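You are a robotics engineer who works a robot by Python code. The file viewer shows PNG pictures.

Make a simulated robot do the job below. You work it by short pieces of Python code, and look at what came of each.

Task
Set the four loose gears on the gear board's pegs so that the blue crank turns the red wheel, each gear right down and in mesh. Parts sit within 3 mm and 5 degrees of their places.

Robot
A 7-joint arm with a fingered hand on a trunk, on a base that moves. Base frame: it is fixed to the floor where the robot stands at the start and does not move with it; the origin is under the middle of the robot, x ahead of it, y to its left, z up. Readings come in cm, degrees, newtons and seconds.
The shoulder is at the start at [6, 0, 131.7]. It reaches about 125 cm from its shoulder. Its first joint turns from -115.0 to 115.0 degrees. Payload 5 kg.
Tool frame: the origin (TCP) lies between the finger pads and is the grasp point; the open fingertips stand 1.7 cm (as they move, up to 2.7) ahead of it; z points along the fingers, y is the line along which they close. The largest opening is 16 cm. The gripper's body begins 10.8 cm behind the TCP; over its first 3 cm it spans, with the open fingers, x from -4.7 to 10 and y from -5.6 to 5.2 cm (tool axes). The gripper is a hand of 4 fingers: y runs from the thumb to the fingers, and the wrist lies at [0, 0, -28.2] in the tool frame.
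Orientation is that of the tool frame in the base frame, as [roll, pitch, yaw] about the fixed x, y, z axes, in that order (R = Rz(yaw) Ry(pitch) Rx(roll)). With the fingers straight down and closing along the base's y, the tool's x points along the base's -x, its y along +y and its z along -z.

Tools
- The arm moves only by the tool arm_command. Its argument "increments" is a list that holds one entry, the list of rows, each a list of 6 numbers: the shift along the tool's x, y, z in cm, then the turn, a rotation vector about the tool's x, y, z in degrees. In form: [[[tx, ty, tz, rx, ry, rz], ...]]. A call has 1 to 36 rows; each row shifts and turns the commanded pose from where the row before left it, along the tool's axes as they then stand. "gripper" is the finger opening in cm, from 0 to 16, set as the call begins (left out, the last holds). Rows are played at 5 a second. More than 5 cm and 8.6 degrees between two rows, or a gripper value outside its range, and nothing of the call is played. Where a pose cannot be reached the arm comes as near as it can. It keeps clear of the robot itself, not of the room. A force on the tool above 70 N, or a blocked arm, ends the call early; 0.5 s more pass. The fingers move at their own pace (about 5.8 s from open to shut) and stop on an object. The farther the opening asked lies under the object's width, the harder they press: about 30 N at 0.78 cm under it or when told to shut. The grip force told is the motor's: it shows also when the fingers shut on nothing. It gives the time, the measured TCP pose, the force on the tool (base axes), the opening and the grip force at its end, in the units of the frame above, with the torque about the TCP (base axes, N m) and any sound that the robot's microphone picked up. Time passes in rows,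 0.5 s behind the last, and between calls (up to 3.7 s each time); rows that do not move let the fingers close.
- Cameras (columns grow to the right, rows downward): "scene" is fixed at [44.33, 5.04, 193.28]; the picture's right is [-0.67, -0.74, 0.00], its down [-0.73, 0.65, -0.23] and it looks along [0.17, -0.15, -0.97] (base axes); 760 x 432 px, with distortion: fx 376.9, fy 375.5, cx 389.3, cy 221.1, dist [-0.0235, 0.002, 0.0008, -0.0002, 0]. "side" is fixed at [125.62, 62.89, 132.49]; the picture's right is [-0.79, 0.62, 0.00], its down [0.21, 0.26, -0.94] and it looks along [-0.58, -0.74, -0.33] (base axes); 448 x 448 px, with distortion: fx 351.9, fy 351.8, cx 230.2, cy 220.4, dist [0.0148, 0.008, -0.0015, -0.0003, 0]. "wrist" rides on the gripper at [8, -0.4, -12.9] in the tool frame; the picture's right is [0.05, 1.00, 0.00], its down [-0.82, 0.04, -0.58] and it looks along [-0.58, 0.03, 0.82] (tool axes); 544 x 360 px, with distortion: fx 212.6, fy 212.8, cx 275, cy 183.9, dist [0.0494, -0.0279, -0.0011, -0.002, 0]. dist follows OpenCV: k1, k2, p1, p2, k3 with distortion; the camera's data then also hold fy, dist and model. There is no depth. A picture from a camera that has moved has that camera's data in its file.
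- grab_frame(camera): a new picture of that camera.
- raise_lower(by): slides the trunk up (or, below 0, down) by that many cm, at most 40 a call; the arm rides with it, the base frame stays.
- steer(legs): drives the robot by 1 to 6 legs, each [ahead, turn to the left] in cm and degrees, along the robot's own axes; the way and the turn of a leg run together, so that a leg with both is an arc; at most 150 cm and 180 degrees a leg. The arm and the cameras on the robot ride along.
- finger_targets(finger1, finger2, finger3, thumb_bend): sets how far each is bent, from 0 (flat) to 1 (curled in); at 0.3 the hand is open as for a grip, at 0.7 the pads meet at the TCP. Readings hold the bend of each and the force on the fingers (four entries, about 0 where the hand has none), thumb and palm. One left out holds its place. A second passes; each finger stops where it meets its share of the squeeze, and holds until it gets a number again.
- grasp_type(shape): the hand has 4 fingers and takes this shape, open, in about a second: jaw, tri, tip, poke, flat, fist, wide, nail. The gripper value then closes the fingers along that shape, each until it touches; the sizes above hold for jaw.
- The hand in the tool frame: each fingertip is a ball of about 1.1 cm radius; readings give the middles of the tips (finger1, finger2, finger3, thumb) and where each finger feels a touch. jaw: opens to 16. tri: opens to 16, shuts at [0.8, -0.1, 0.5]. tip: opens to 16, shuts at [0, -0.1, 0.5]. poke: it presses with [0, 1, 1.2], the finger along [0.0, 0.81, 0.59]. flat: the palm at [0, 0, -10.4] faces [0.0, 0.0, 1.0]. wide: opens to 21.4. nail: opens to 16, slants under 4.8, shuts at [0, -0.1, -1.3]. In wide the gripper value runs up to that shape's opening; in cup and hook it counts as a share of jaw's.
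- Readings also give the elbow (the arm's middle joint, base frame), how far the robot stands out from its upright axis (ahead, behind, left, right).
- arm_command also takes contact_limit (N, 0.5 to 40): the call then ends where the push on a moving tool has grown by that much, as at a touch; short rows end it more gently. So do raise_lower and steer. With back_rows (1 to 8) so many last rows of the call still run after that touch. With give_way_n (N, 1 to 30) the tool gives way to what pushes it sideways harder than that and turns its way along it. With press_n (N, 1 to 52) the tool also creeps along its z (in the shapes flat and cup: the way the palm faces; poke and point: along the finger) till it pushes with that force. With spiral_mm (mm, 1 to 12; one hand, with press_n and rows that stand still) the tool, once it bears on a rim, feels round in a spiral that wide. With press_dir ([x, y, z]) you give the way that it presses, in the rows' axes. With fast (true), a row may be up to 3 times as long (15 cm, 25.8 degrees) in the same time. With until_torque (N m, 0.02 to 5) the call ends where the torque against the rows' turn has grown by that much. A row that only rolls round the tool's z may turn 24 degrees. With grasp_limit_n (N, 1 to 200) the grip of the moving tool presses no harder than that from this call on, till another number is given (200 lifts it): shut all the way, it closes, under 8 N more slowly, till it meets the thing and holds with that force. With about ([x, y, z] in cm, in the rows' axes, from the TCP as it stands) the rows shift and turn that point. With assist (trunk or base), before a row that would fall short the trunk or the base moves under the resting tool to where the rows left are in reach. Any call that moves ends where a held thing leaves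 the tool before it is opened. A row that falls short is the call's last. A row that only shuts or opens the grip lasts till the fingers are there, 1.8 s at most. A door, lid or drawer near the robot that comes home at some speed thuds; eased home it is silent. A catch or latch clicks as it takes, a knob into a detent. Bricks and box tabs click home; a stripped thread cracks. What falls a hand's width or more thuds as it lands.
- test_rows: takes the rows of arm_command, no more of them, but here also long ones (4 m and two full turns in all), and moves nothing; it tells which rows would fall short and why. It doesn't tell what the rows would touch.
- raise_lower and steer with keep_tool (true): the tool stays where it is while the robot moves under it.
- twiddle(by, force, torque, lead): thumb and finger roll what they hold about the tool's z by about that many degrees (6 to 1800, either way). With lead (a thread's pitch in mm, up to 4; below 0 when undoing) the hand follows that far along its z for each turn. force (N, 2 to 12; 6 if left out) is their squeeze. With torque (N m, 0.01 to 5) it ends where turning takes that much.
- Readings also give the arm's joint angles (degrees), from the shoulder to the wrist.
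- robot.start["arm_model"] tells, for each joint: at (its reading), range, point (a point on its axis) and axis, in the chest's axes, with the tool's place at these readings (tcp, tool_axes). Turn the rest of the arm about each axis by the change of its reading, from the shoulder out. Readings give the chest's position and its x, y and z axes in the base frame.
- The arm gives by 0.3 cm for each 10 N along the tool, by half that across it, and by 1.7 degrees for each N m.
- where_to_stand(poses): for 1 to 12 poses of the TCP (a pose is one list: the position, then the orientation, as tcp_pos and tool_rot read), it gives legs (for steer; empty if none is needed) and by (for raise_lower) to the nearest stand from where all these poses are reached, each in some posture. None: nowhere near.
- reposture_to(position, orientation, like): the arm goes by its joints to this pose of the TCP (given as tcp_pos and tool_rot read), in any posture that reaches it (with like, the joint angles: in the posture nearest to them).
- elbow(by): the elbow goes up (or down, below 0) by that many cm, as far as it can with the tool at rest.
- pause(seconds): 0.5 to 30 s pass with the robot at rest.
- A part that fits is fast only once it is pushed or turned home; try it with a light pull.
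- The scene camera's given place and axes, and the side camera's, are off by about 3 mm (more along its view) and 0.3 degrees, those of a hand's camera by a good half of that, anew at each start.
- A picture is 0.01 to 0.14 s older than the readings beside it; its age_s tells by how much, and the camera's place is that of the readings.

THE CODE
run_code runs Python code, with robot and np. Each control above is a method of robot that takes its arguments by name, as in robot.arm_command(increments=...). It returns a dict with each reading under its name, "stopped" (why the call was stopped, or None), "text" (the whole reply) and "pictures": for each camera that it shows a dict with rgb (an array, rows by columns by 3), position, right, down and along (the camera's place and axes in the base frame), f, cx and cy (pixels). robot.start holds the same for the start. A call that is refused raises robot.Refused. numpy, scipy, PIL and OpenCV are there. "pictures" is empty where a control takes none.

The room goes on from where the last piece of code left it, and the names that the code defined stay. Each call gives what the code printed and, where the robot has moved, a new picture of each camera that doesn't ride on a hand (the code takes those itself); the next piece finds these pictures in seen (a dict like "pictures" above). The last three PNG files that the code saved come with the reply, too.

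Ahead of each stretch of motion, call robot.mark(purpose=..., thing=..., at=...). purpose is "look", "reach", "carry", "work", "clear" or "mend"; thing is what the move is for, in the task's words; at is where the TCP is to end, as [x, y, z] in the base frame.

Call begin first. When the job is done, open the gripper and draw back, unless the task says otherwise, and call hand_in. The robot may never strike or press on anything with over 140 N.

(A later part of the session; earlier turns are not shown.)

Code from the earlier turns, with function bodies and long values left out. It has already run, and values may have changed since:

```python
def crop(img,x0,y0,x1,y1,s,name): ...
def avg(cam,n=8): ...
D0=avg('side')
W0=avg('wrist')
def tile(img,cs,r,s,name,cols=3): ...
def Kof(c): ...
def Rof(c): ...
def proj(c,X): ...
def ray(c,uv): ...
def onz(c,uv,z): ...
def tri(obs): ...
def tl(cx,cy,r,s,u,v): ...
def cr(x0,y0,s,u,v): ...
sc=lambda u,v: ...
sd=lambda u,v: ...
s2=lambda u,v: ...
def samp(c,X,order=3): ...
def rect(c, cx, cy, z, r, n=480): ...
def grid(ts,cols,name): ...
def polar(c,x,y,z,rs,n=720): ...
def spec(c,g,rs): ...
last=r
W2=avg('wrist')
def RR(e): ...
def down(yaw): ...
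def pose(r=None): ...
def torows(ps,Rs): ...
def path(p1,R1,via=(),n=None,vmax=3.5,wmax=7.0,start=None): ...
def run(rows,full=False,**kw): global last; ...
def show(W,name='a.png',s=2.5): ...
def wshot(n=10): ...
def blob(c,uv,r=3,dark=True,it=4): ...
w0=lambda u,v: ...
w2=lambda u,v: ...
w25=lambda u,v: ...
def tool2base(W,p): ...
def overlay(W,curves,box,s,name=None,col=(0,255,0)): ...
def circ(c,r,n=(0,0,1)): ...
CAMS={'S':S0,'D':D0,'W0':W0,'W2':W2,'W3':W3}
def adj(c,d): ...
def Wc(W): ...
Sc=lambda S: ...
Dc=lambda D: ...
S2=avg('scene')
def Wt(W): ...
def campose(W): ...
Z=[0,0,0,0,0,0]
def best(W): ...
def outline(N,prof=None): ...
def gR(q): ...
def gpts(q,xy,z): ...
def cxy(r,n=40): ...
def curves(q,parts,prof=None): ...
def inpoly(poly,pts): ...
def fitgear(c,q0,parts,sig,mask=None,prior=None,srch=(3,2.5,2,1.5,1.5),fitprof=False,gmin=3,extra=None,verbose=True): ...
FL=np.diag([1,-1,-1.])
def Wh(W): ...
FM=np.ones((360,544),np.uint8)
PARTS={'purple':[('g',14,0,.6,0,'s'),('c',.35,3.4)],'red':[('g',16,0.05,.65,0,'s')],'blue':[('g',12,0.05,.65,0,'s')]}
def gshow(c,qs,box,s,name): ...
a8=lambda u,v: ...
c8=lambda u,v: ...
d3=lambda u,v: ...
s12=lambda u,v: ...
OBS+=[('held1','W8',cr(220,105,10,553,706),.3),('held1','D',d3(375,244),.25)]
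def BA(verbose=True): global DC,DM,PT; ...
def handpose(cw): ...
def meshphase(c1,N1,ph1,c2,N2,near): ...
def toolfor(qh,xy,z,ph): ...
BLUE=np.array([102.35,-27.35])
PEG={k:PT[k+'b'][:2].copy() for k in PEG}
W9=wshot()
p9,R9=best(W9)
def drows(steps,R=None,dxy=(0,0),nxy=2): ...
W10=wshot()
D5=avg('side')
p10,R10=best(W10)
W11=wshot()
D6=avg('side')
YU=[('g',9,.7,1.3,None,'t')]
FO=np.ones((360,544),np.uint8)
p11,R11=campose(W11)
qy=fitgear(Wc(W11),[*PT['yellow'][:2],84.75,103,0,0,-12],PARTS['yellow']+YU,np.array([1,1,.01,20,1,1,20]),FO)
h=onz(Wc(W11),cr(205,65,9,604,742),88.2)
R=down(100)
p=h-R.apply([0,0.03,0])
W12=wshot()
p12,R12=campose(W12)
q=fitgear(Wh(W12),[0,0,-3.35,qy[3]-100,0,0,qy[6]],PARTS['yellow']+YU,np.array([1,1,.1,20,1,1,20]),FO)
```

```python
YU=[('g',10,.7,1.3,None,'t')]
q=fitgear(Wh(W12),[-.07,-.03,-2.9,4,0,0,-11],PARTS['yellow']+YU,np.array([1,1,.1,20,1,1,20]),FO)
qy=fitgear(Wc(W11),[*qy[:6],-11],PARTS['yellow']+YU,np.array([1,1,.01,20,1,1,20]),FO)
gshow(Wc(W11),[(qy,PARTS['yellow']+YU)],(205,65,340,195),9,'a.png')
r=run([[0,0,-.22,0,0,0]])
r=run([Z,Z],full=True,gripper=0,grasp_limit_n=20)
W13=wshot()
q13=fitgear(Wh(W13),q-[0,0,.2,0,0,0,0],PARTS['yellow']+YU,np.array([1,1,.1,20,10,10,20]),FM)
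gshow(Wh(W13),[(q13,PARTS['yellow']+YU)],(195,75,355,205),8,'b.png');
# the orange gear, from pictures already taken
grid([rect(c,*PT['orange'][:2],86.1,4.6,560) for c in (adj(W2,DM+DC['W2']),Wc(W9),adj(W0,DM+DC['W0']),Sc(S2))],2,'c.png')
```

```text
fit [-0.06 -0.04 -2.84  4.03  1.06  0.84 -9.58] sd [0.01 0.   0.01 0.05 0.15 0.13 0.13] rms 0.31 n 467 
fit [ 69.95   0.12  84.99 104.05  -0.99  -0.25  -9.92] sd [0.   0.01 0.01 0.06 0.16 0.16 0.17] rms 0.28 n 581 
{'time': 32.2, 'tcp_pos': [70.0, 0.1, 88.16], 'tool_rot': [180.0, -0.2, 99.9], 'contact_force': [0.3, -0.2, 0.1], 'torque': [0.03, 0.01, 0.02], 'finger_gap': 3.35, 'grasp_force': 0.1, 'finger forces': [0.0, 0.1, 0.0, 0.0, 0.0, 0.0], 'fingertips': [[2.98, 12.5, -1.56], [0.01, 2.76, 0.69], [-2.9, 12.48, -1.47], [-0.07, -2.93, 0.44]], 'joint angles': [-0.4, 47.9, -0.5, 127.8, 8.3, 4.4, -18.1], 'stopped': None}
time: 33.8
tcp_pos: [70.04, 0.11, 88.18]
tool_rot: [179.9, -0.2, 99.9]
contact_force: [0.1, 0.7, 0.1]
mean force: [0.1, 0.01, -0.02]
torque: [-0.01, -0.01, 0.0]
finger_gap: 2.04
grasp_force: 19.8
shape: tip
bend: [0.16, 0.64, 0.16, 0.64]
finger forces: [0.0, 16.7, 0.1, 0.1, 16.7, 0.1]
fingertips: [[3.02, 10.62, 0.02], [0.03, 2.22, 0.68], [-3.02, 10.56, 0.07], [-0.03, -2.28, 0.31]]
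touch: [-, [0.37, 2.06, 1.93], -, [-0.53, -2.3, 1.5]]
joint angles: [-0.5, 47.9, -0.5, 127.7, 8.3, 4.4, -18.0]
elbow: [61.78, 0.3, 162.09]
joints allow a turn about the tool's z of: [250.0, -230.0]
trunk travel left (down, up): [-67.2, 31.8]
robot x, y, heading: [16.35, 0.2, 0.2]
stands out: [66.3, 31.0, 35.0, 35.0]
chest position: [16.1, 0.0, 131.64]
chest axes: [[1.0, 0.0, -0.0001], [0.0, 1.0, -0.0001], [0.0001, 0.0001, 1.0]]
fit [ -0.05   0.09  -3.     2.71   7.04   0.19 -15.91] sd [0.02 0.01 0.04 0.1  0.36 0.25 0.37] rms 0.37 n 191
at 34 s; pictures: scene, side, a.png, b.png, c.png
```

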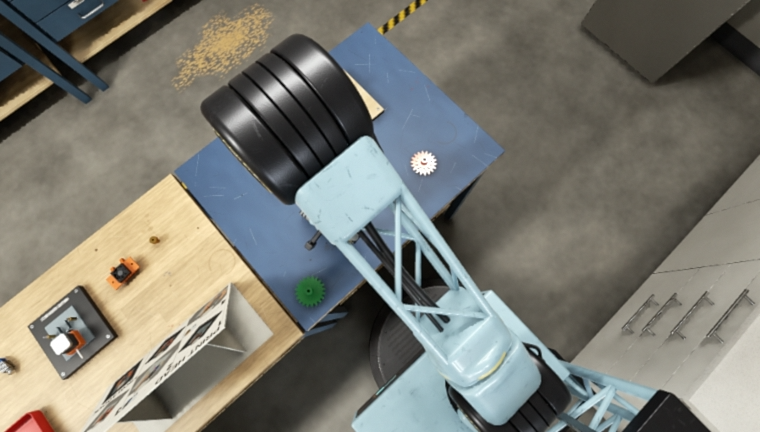

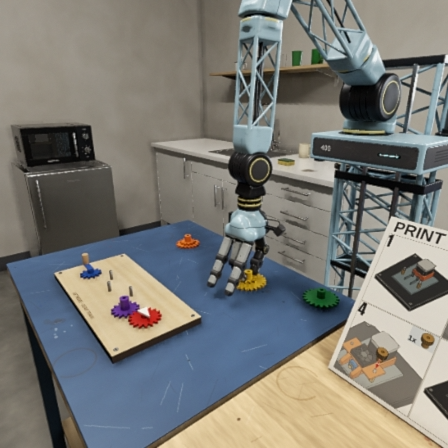

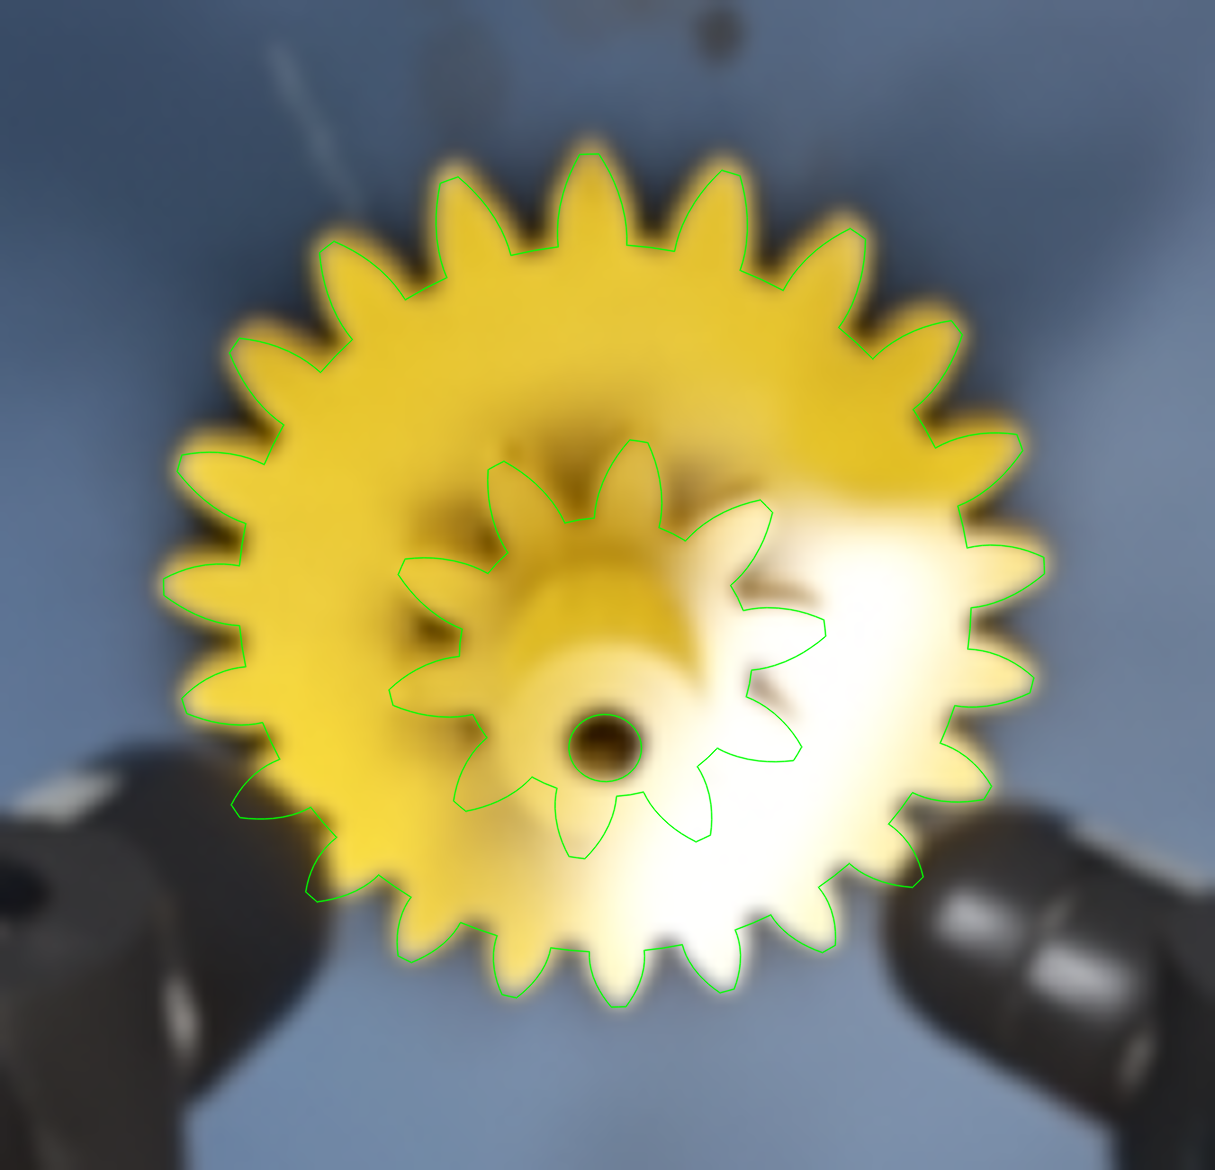

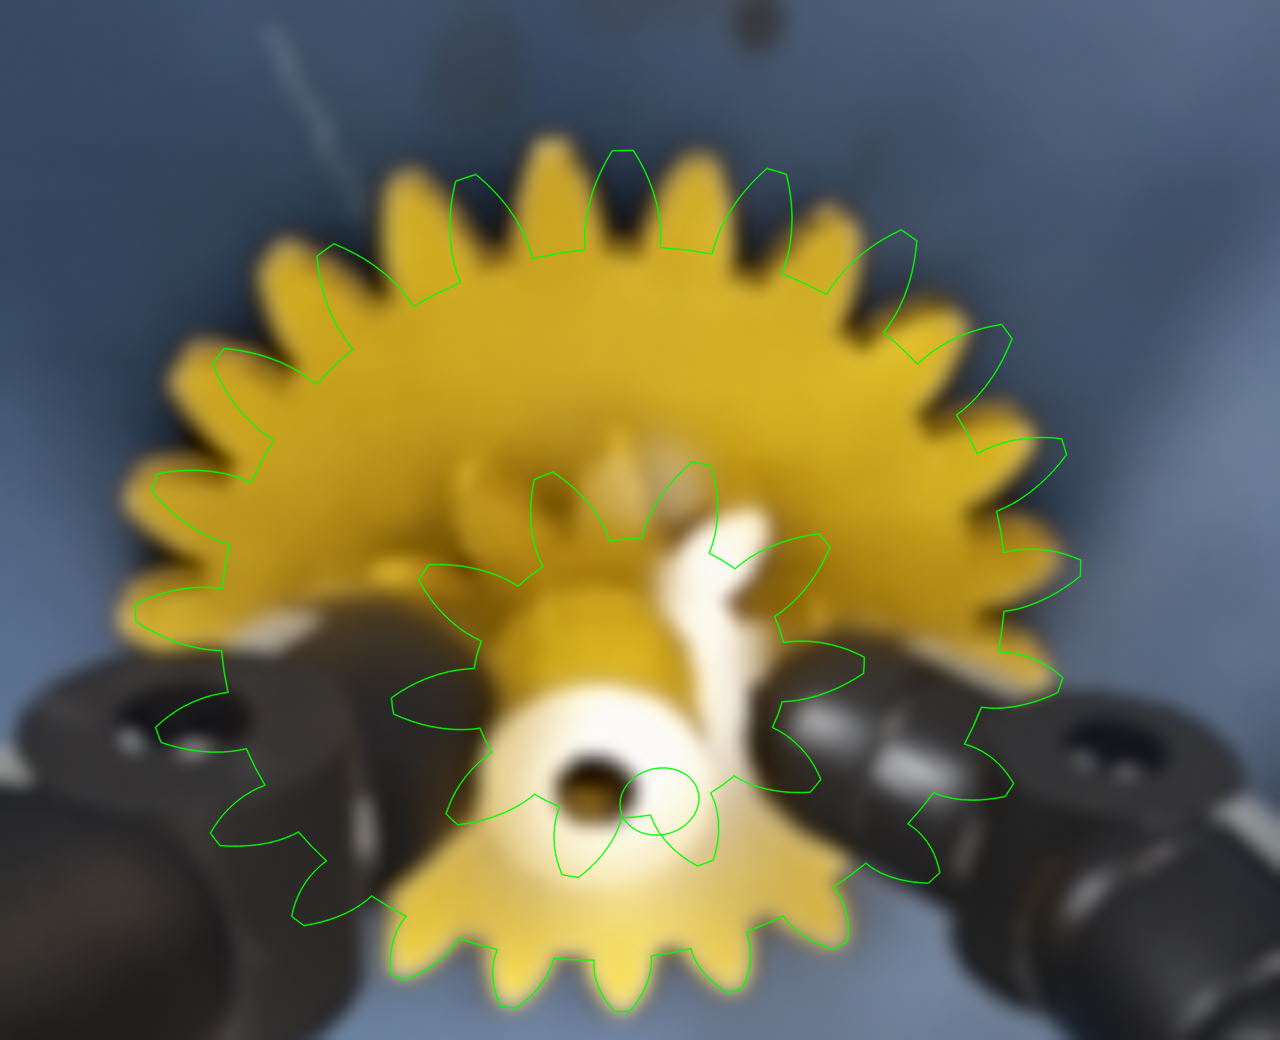

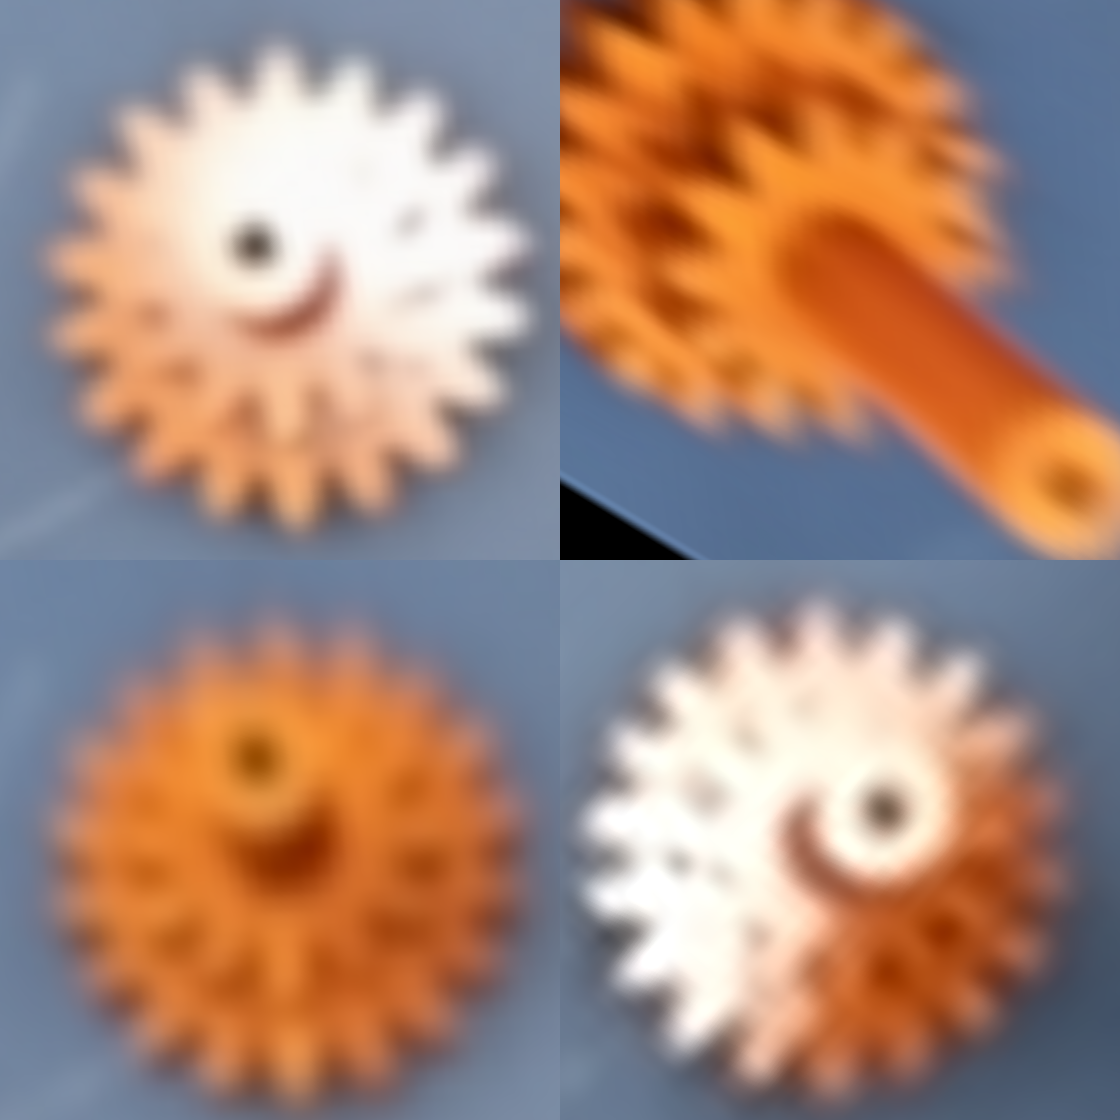

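```python
FY=FM.copy();FY[146:205,205:262]=0
q13=fitgear(Wh(W13),[-.05,.25,-3.1,7.5,0,0,-9.7],PARTS['yellow']+YU,np.array([1,1,.1,20,10,10,1]),FY)
gshow(Wh(W13),[(q13,PARTS['yellow']+YU)],(195,75,355,205),8,'b.png');
D7=avg('side');tile(D7['rgb'],[(248,275)],30,16,'a.png',1);tile(D0['rgb'],[(248,275)],30,16,'c.png',1)
for t in last['touch'][1::2]: print(gR(q13).inv().apply(FL@np.array(t)-q13[:3]))
```

```text
fit [-0.11  0.32 -3.05  6.51  1.47  0.86 -9.63] sd [0.01 0.   0.02 0.06 0.16 0.16 0.2 ] rms 0.33 n 355 
[ 0.19 -2.39  1.19]
[-0.21  2.05  1.5 ]
at 34 s; pictures: b.png, a.png, c.png
```

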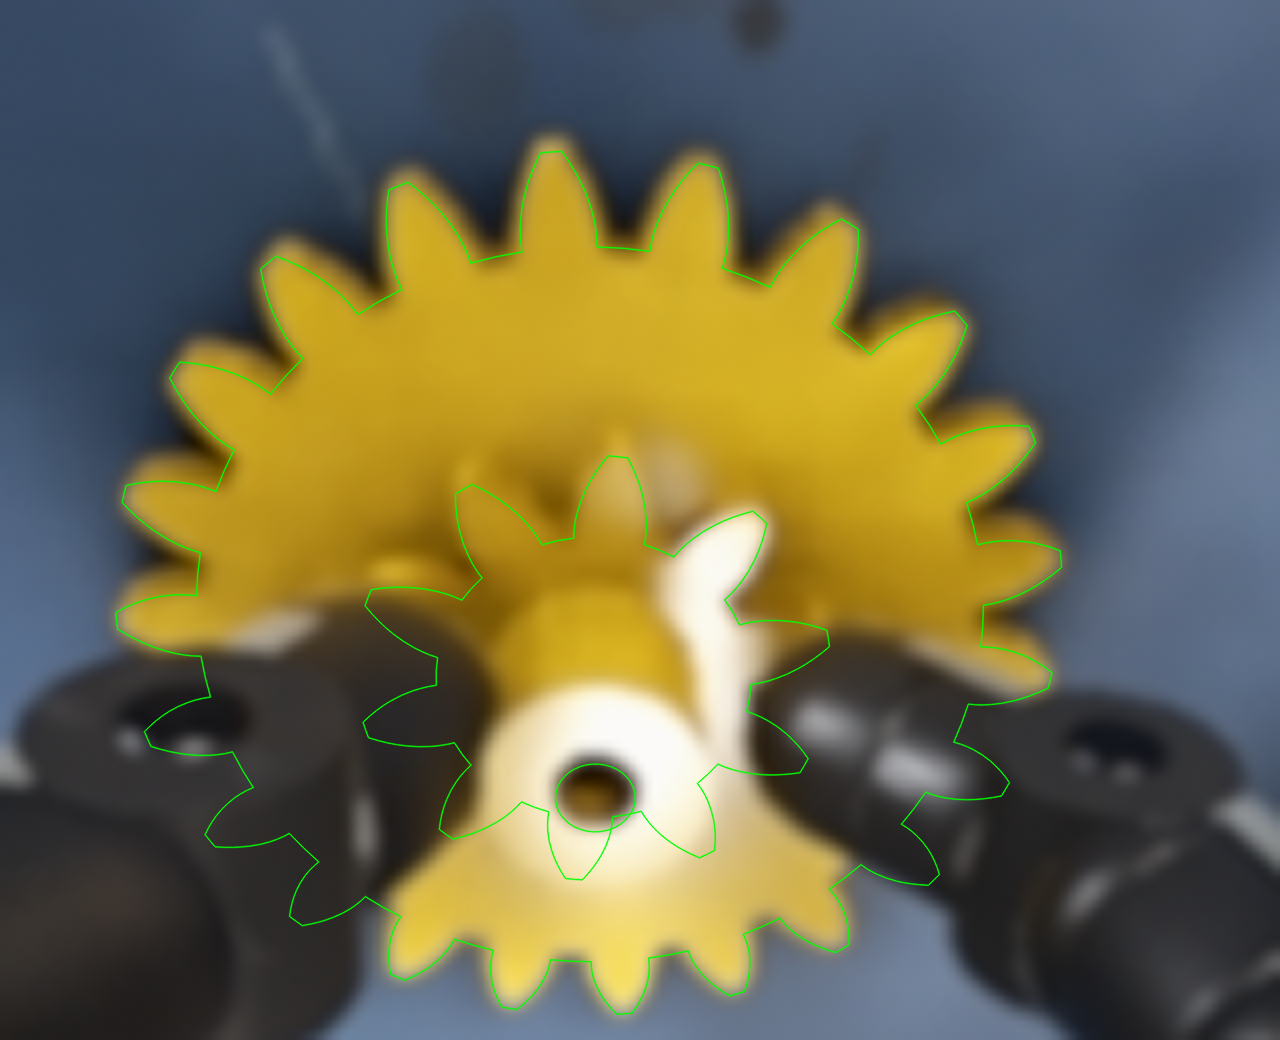

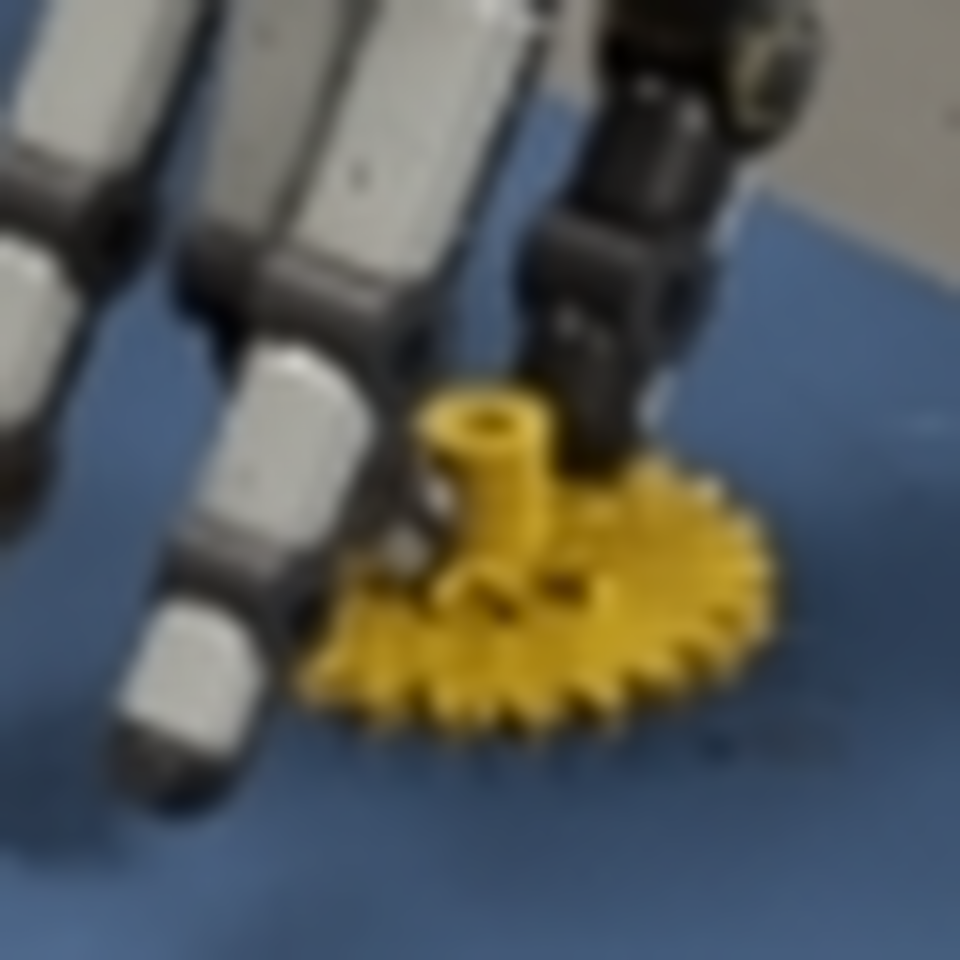

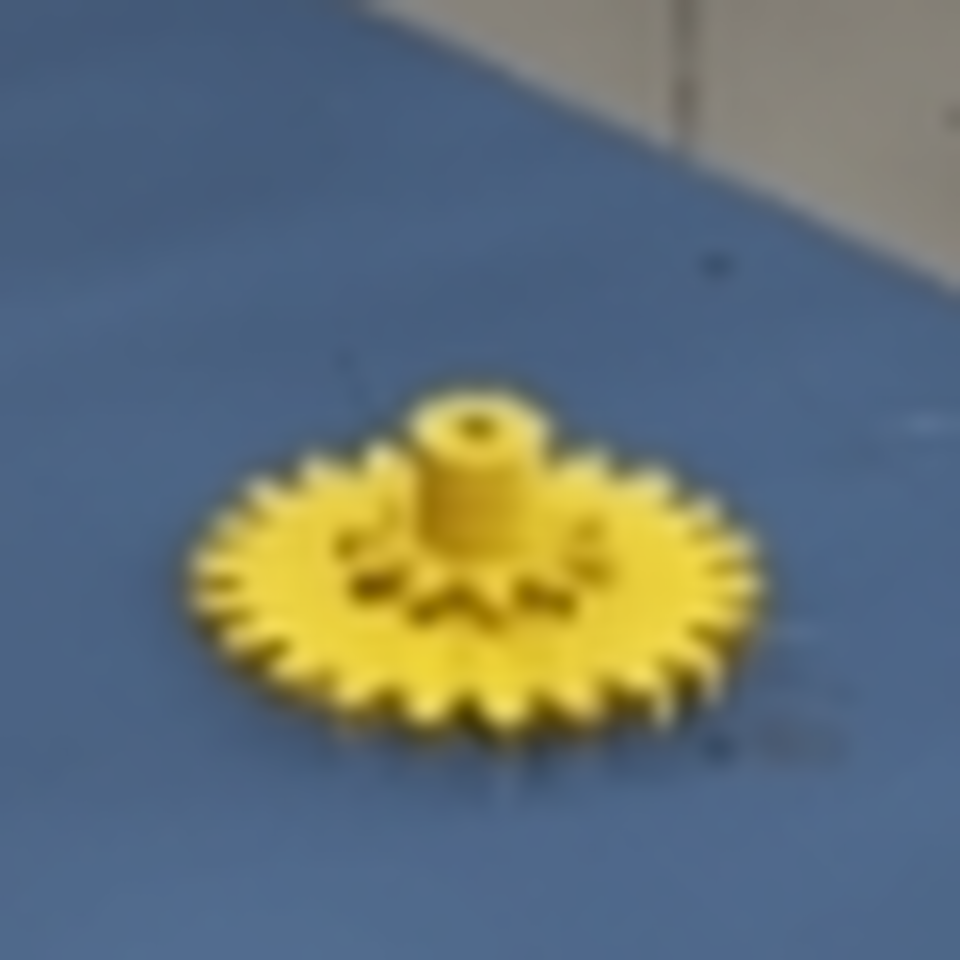

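```python
phP=94.6
for k in range(-2,4):
    py=meshphase(BLUE,12,.42,PEG['p1'],22,106.5+k*360/22)
    g1=meshphase(PEG['p1'],10,py-9.82,PEG['p2'],20,100)
    out=[]
    for j in (-1,0,1):
        po=meshphase(PEG['p4'],14,phP,PEG['p3'],18,2+20*j)
        g2=meshphase(PEG['p3'],12,po,PEG['p2'],20,g1);out.append((round(float(po),1),round(float(g2-g1),1)))
    print('yellow',round(py,1),'yaw',round(py-6.5,1),'green',round(g1,1),out)
robot.mark(purpose='carry',thing='yellow gear',at=[*PEG['p1'].tolist(),89.8])
st=best(W13)
r=run(path(st[0]+[.3,-.2,2.5],st[1],via=[st[0]+[0,0,1.5]],n=4,start=st),full=True)
W14=wshot()
q14=fitgear(Wh(W14),q13,PARTS['yellow']+YU,np.array([1,1,.1,20,10,10,1]),FY)
gshow(Wh(W14),[(q14,PARTS['yellow']+YU)],(195,75,355,205),8,'b.png');
```

```text
yellow 78.9 yaw 72.4 green 108.0 [(-25.6, 0.8), (-5.6, 6.8), (14.4, -5.2)]
yellow 95.2 yaw 88.7 green 99.8 [(-25.6, -9.0), (-5.6, -3.0), (14.4, 3.0)]
yellow 111.6 yaw 105.1 green 91.6 [(-25.6, -0.8), (-5.6, 5.2), (14.4, -6.8)]
yellow 128.0 yaw 121.5 green 101.4 [(-25.6, 7.4), (-5.6, -4.6), (14.4, 1.4)]
yellow 144.3 yaw 137.8 green 93.2 [(-25.6, -2.4), (-5.6, 3.6), (14.4, -8.4)]
yellow 160.7 yaw 154.2 green 103.1 [(-25.6, 5.8), (-5.6, -6.2), (14.4, -0.2)]
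time: 34.9
tcp_pos: [70.3, -0.07, 90.59]
tool_rot: [-179.7, 0.1, 99.8]
contact_force: [0.4, -0.2, -0.4]
torque: [0.01, 0.01, -0.02]
finger_gap: 2.04
grasp_force: 20.0
shape: tip
bend: [0.19, 0.64, 0.15, 0.64]
finger forces: [0.1, 16.6, 0.0, 0.1, 16.6, 0.0]
fingertips: [[3.04, 10.19, 0.33], [0.03, 2.22, 0.68], [-3.04, 10.79, -0.12], [-0.03, -2.28, 0.31]]
touch: [-, [0.38, 1.97, 1.9], -, [-0.45, -2.33, 1.47]]
joint angles: [-1.4, 44.9, -1.6, 128.1, 8.1, 7.3, -17.7]
elbow: [60.33, 0.56, 163.85]
joints allow a turn about the tool's z of: [250.0, -230.0]
trunk travel left (down, up): [-67.2, 31.8]
robot x, y, heading: [16.35, 0.2, 0.2]
stands out: [66.9, 31.0, 35.0, 35.0]
chest position: [16.12, 0.03, 131.64]
chest axes: [[1.0, 0.0, -0.0002], [0.0, 1.0, -0.0003], [0.0002, 0.0003, 1.0]]
fit [-0.1   0.33 -3.05  6.53  1.55  0.77 -9.74] sd [0.01 0.   0.02 0.06 0.15 0.16 0.2 ] rms 0.3 n 366
at 35 s; pictures: scene, side, b.png
```

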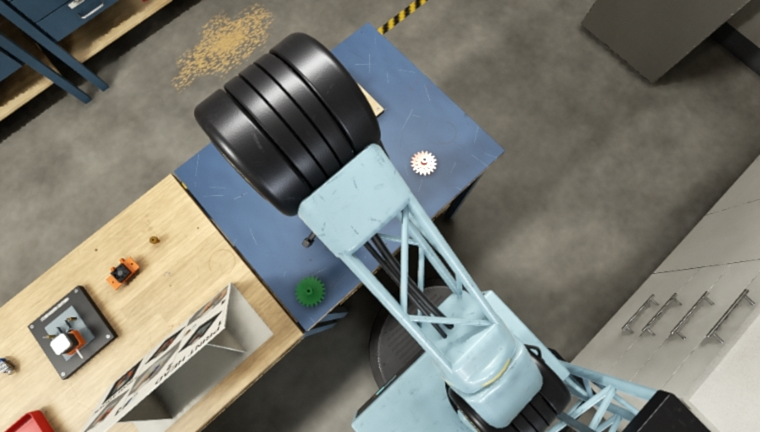

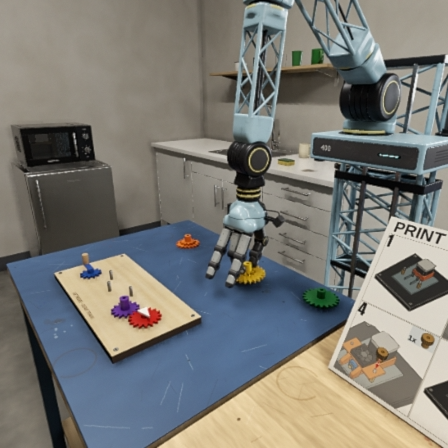

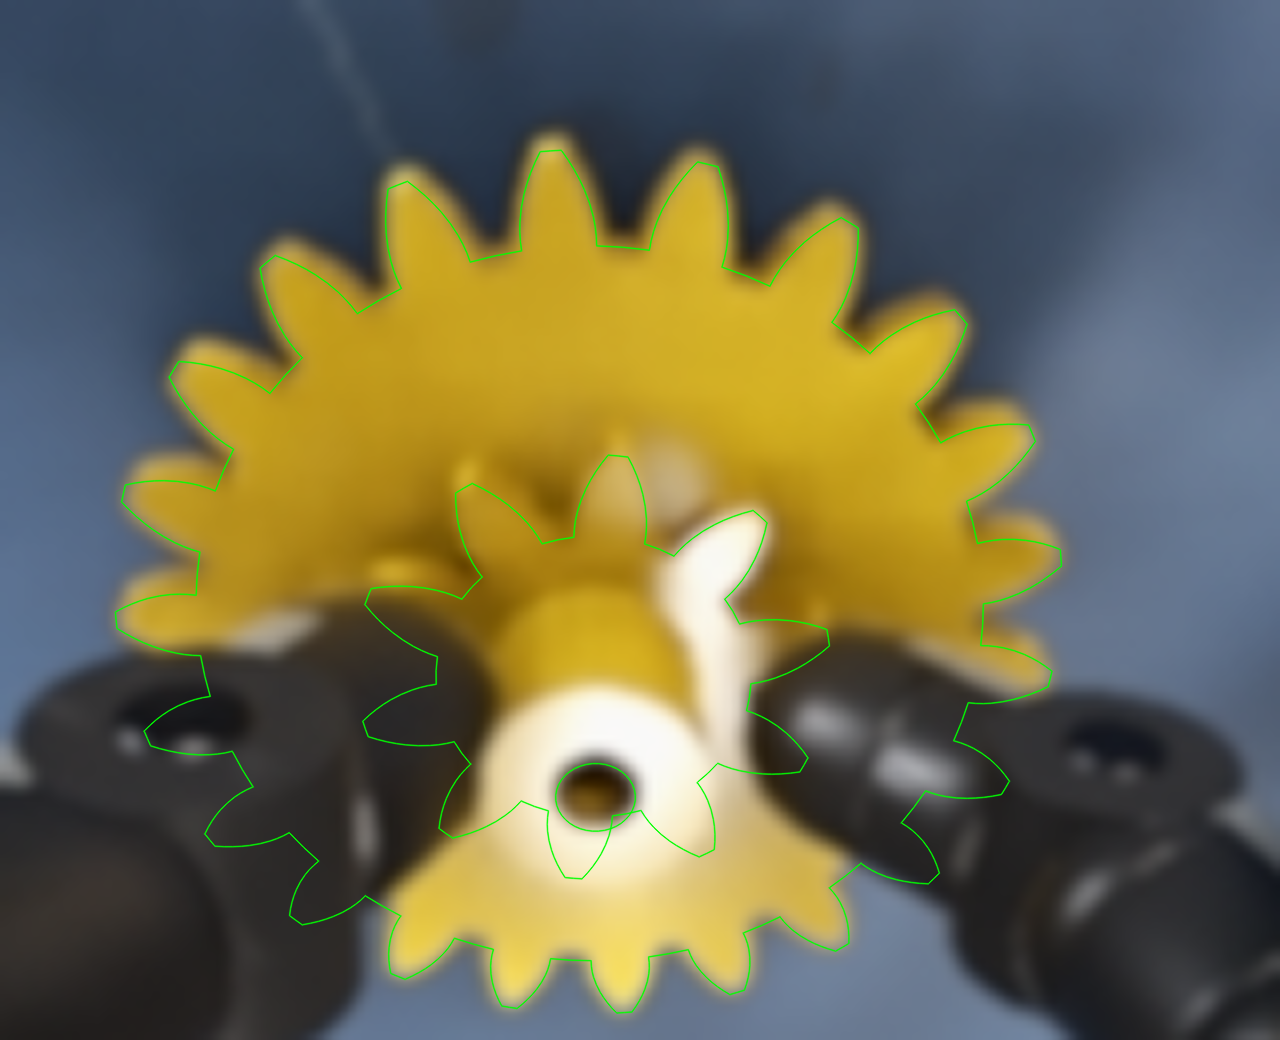

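```python
qh=np.array([-.17,.33,-3.2,6.5,1.3,0.])
phY=meshphase(BLUE,12,.42,PEG['p1'],22,111.6)
p,R=toolfor(qh,PEG['p1'],90.1,phY);print(p,R.as_euler('xyz',degrees=True))
st=best(W14)
r=run(path(p,R,via=[st[0]+[3,-2,7],p+[-3,2,5.5]],n=16,start=st))
W15=wshot();D8=avg('side');show(W15,'b.png');print(campose(W15)[0])
q15=fitgear(Wh(W15),q14,PARTS['yellow']+YU,np.array([1,1,.1,20,10,10,1]),FY)
overlay(Dc(D8),[circ([*PEG['p1'],z],.3) for z in (86.52,88.9,93.5)],(70,235,150,315),14,'a.png');
overlay(Wc(W15),[circ([*PEG[k],z],.3) for k in PEG for z in (86.52,88.9)]+[curves(np.r_[BLUE,86.52,.42,0,0],PARTS['blue'])[0][0]],(200,0,380,240),6,'c.png');
```

```text
[ 99.13 -21.19  93.31] [178.7    0.   105.11]
{'time': 38.7, 'tcp_pos': [99.11, -21.27, 93.46], 'tool_rot': [178.6, 0.2, 105.3], 'contact_force': [0.4, 0.7, -0.7], 'torque': [-0.04, 0.01, 0.06], 'finger_gap': 2.04, 'grasp_force': 19.8, 'finger forces': [0.0, 16.5, 0.1, 0.0, 16.4, 0.0], 'fingertips': [[3.04, 10.19, 0.33], [0.03, 2.22, 0.68], [-3.04, 10.79, -0.12], [-0.03, -2.28, 0.31]], 'joint angles': [14.5, 59.8, -1.8, 78.6, 3.3, 40.4, -33.1], 'stopped': None}
[ 98.99 -21.15  93.23]
fit [-0.16  0.32 -3.16  6.53  1.76  1.44 -9.9 ] sd [0.01 0.   0.02 0.07 0.15 0.15 0.2 ] rms 0.27 n 377
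at 39 s; pictures: scene, side, b.png, a.png, c.png
```

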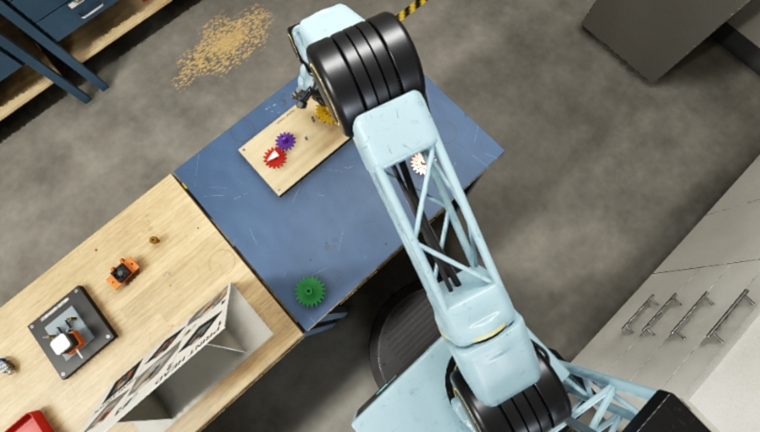

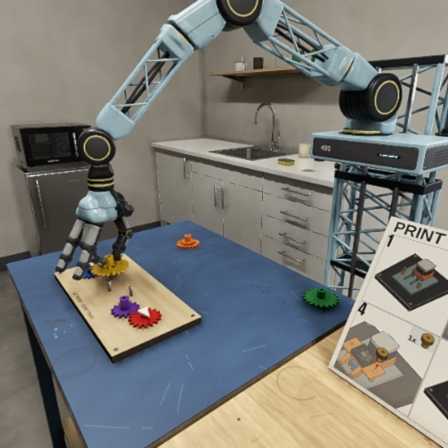

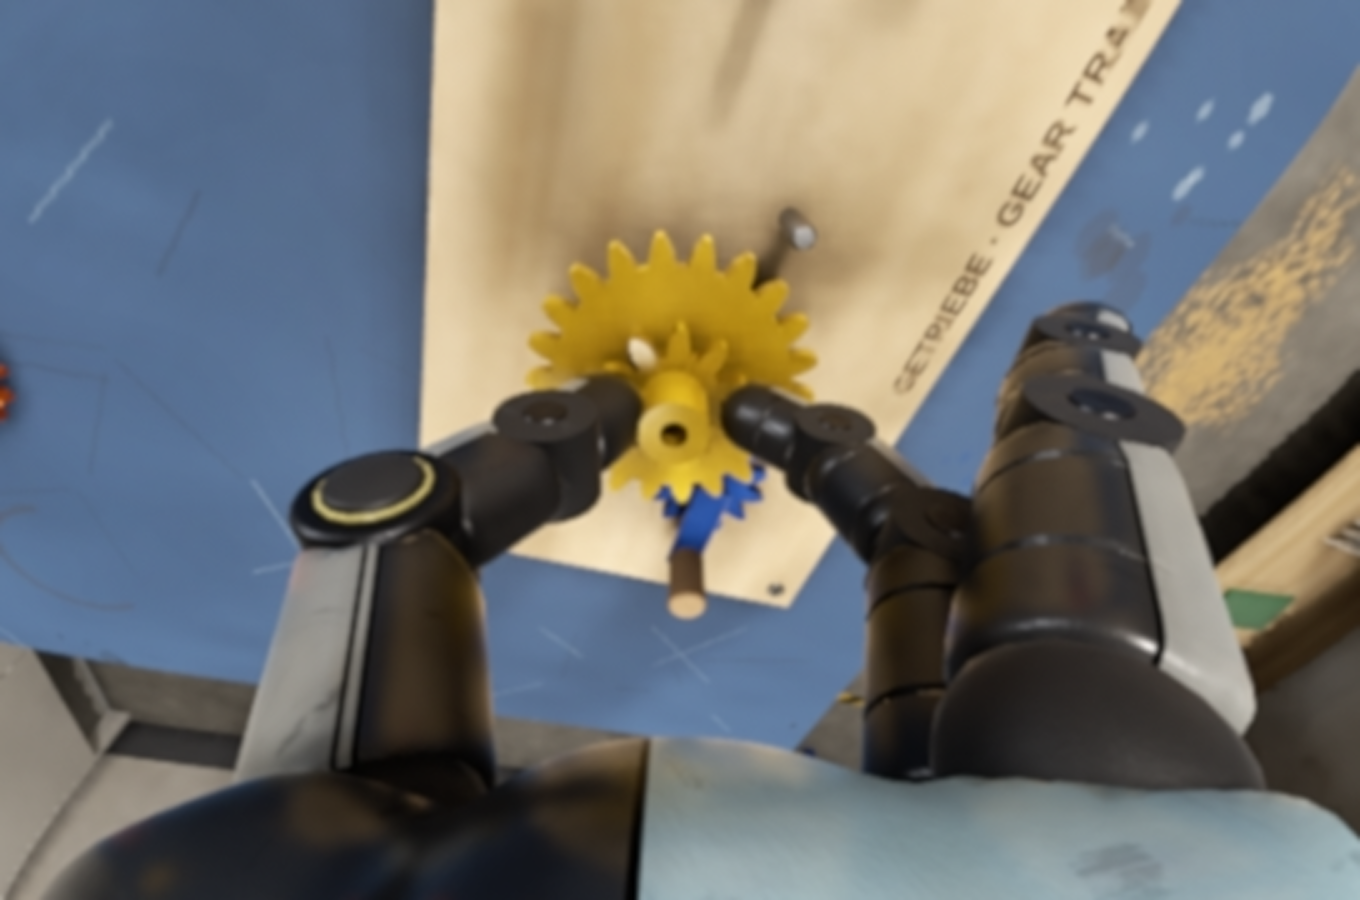

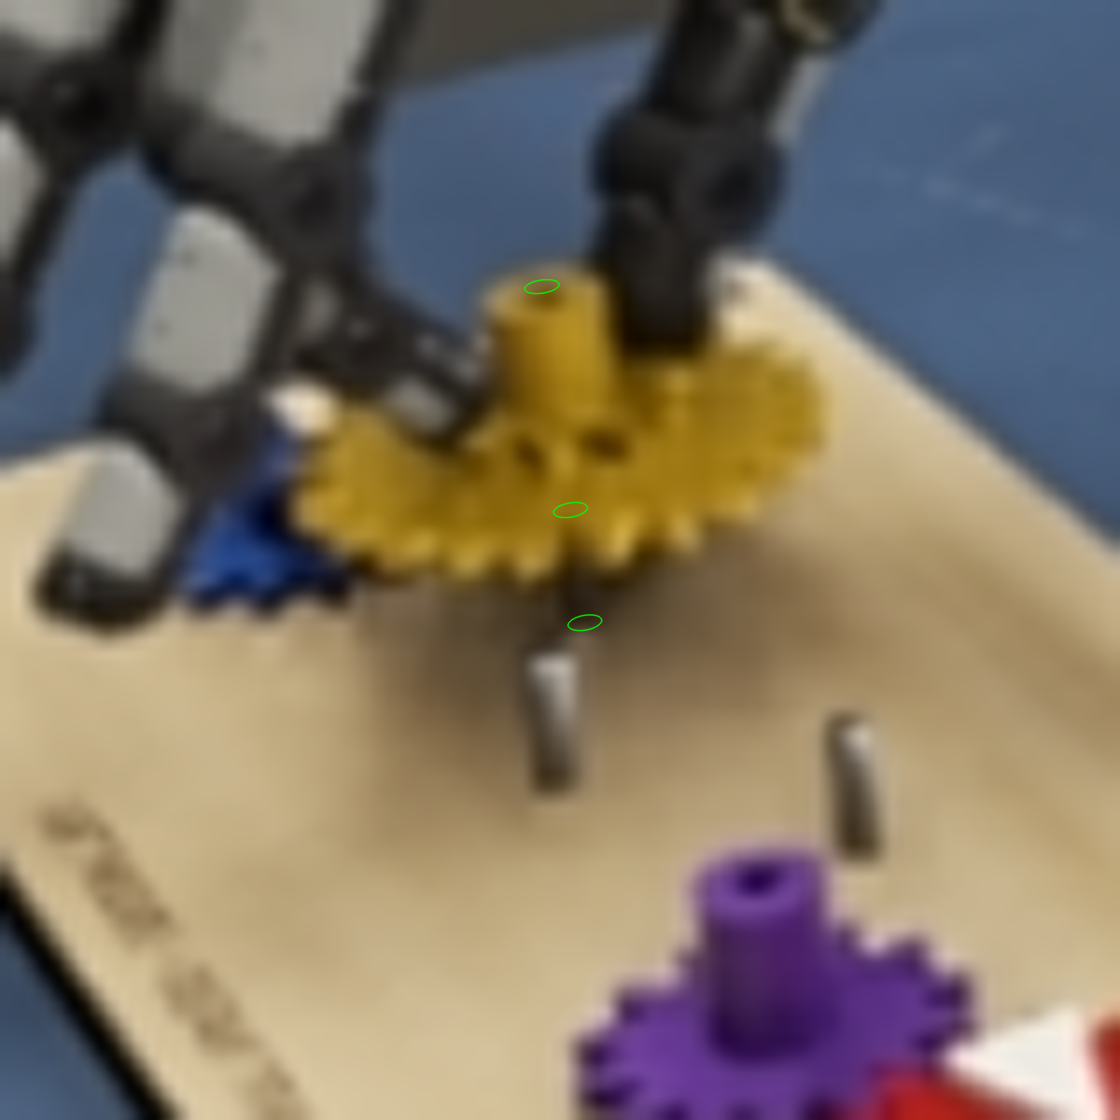

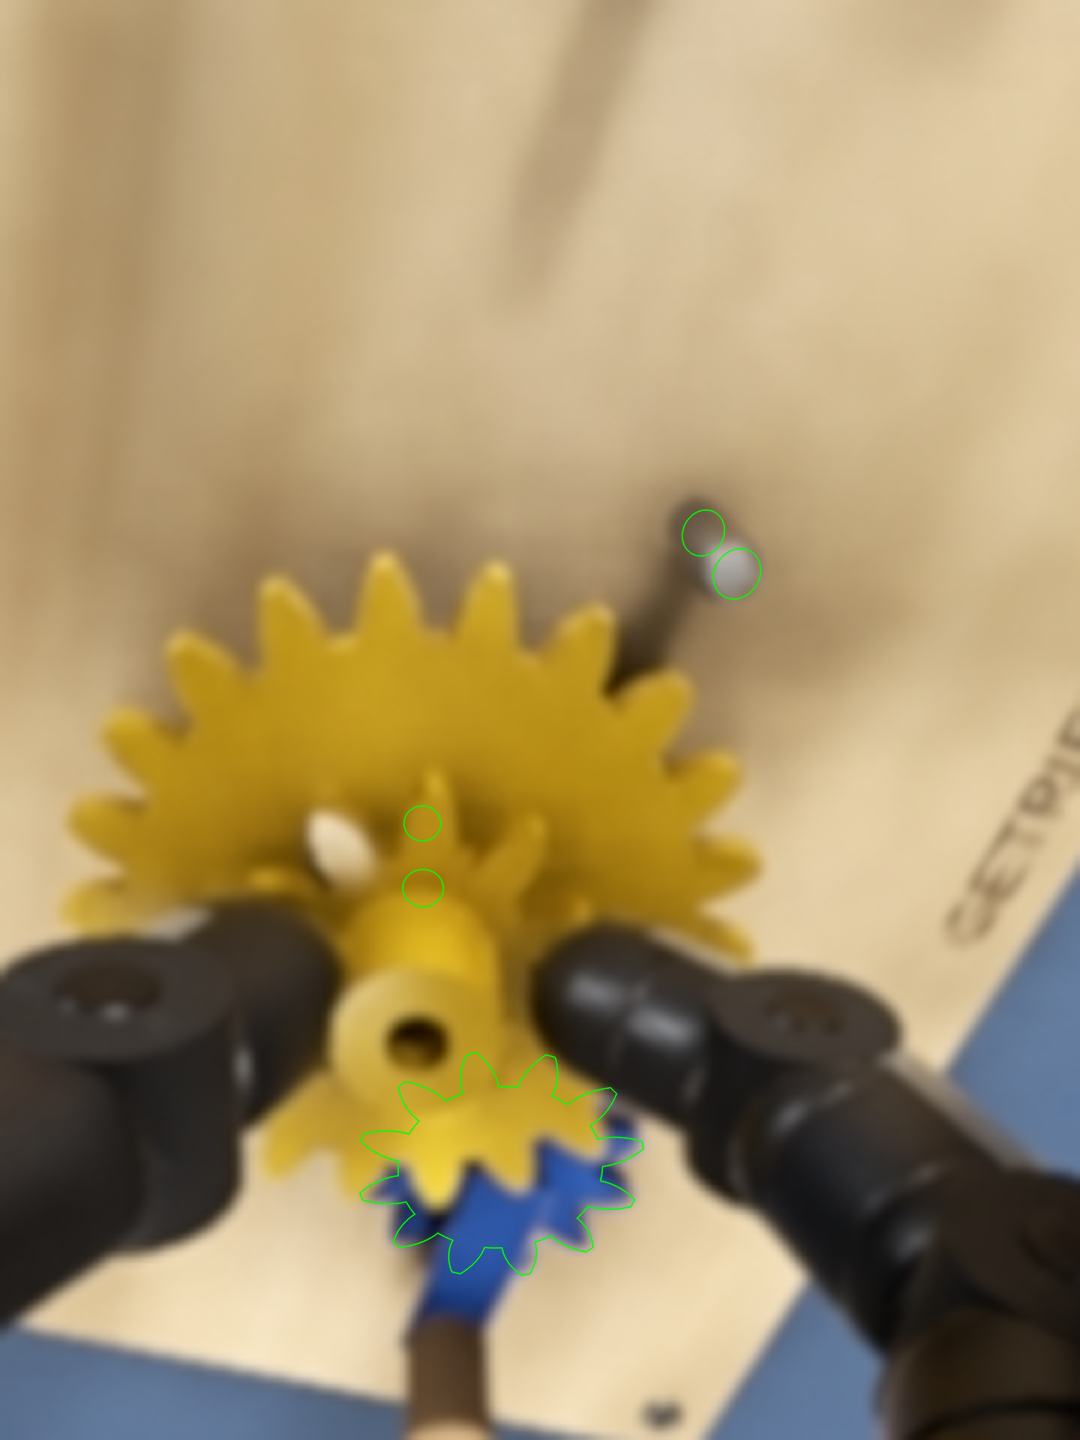

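```python
CAMS['W15']=W15;CAMS['W9']=W9
c15=lambda u,v:cr(200,0,6,u,v);c9=lambda u,v:cr(180,30,6,u,v)
OBS+=[('p2t','W15',c15(733,569),.4),('p2b','W15',c15(696,524),.6),('s1','W15',c15(661,1413),.3),('c1','W15',w25(789,608),.6),('knob','W15',w25(687,605),.5),('held2','W15',c15(417,1043),.3),('held2','D',cr(70,235,14,544,294),.25)]
OBS+=[('p2t','W9',c9(478,1224),.4),('p2b','W9',c9(482,1138),.6),('p1t','W9',w25(594,657),.5),('p1b','W9',w25(598,620),.6),('orange','W9',w25(75,742),.6),('held1b','W9',c9(573,873),.3),('held1b','D',d3(527,428),.25)]
BA(False);print(DM,DC['W15'],DC['W9'])
for k in ['held2','p1t','p1b','p2t','p3t','p4t','held1b','orange','green']: print(k,PT[k])
p15,R15=handpose(adj(W15,DM+DC['W15']));print(p15,R15.as_euler('xyz',degrees=True),'hole in H',FL@R15.inv().apply(PT['held2']-p15))
q15=fitgear(Wh(W15),q15,PARTS['yellow']+YU,np.array([1,1,.1,20,10,10,1]),FY)
print('bottom',p15+R15.apply(FL@q15[:3]),'top in H',gpts(q15[:6],np.zeros((1,2)),3.4))
qd=fitgear(Dc(D8),[*(p15+R15.apply(FL@q15[:3])),phY,0,0],PARTS['yellow'],np.array([.1,.02,1,20,5,5]),srch=(1.5,1,1))
S4=avg('scene');fitgear(Sc(S4),[*PEG['p4'],86.55,94.6,0,0],PARTS['purple'],np.array([.1,.1,.01,20,.05,.05]),srch=(1.5,1,1));
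```

```text
[ 0.11  0.05 -0.08  0.03 -0.18  0.2 ] [ 0.02  0.07 -0.04  0.06 -0.02 -0.01] [-0.   -0.02 -0.07  0.02  0.02 -0.01]
held2 [ 98.87 -21.45  93.29]
p1t [ 98.9  -21.47  88.88]
p1b [ 98.9  -21.47  86.51]
p2t [101.41 -16.04  88.88]
p3t [ 98.18 -10.51  88.88]
p4t [101.87  -5.22  88.88]
held1b [101.94  -5.18  93.13]
orange [ 68.84 -32.11  88.17]
green [62.13 18.   88.17]
[ 99.03 -21.18  93.32] [178.77   0.14 105.22] hole in H [-0.22  0.22 -0.02]
fit [-0.16  0.32 -3.14  6.53  1.78  1.48 -9.94] sd [0.01 0.   0.02 0.07 0.15 0.15 0.2 ] rms 0.27 n 377 
bottom [ 98.83 -21.41  90.17] top in H [[-0.07  0.21  0.26]]
fit [ 98.92 -21.41  90.   112.84  -0.73   0.28] sd [0.03 0.02 0.02 0.52 0.36 0.41] rms 0.13 n 297 
fit [101.84  -5.24  86.55  94.77  -0.     0.  ] sd [0.02 0.02 0.01 0.4  0.05 0.05] rms 0.09 n 310
at 39 s; pictures: none, as the robot has not moved
```

```python
PEG={k:PT[k+'b'][:2].copy() for k in PEG}
r=run(drows([.3,.3,.25,.2,.2,.25,.35,.4,.35,.25,.2,.2,.15,.15,.15,.1,.1],R15,dxy=(.04,0)),full=True,contact_limit=4)
W16=wshot();D9=avg('side');print(campose(W16)[0])
q16=fitgear(Wh(W16),q15,PARTS['yellow']+YU,np.array([1,1,.1,20,10,10,1]),FY)
crop(W16['rgb'],195,70,365,260,6,'a.png');crop(D9['rgb'],70,245,160,335,12,'b.png')
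```

```text
time: 40.4
tcp_pos: [99.45, -21.1, 92.47]
tool_rot: [178.6, 0.1, 105.4]
contact_force: [0.0, -0.4, 0.1]
torque: [0.01, 0.02, 0.0]
finger_gap: 2.04
grasp_force: 19.7
shape: tip
bend: [0.19, 0.64, 0.15, 0.64]
finger forces: [0.0, 16.2, 0.1, 0.0, 16.2, 0.0]
fingertips: [[3.04, 10.19, 0.33], [0.03, 2.22, 0.68], [-3.04, 10.79, -0.12], [-0.03, -2.28, 0.31]]
touch: [-, [0.37, 2.0, 1.91], -, [-0.58, -2.22, 1.47]]
joint angles: [14.5, 60.7, -1.7, 77.9, 3.2, 40.3, -33.1]
elbow: [66.1, -11.38, 152.58]
joints allow a turn about the tool's z of: [240.0, -170.0]
trunk travel left (down, up): [-67.2, 31.8]
robot x, y, heading: [16.35, 0.2, 0.2]
stands out: [96.1, 31.0, 35.0, 35.0]
chest position: [16.11, -0.01, 131.61]
chest axes: [[1.0, 0.0001, -0.0001], [-0.0001, 1.0, 0.0], [0.0001, 0.0, 1.0]]
stopped in row 6: the force on the tool changed by as much as was asked; the commanded pose now lies on the row's line, as far along as the tool got
[ 99.37 -21.18  92.57]
fit [ -0.18   0.33  -3.1    7.09   2.28   2.2  -10.2 ] sd [0.01 0.   0.02 0.07 0.15 0.14 0.19] rms 0.28 n 378
at 40 s; pictures: scene, side, a.png, b.png
```

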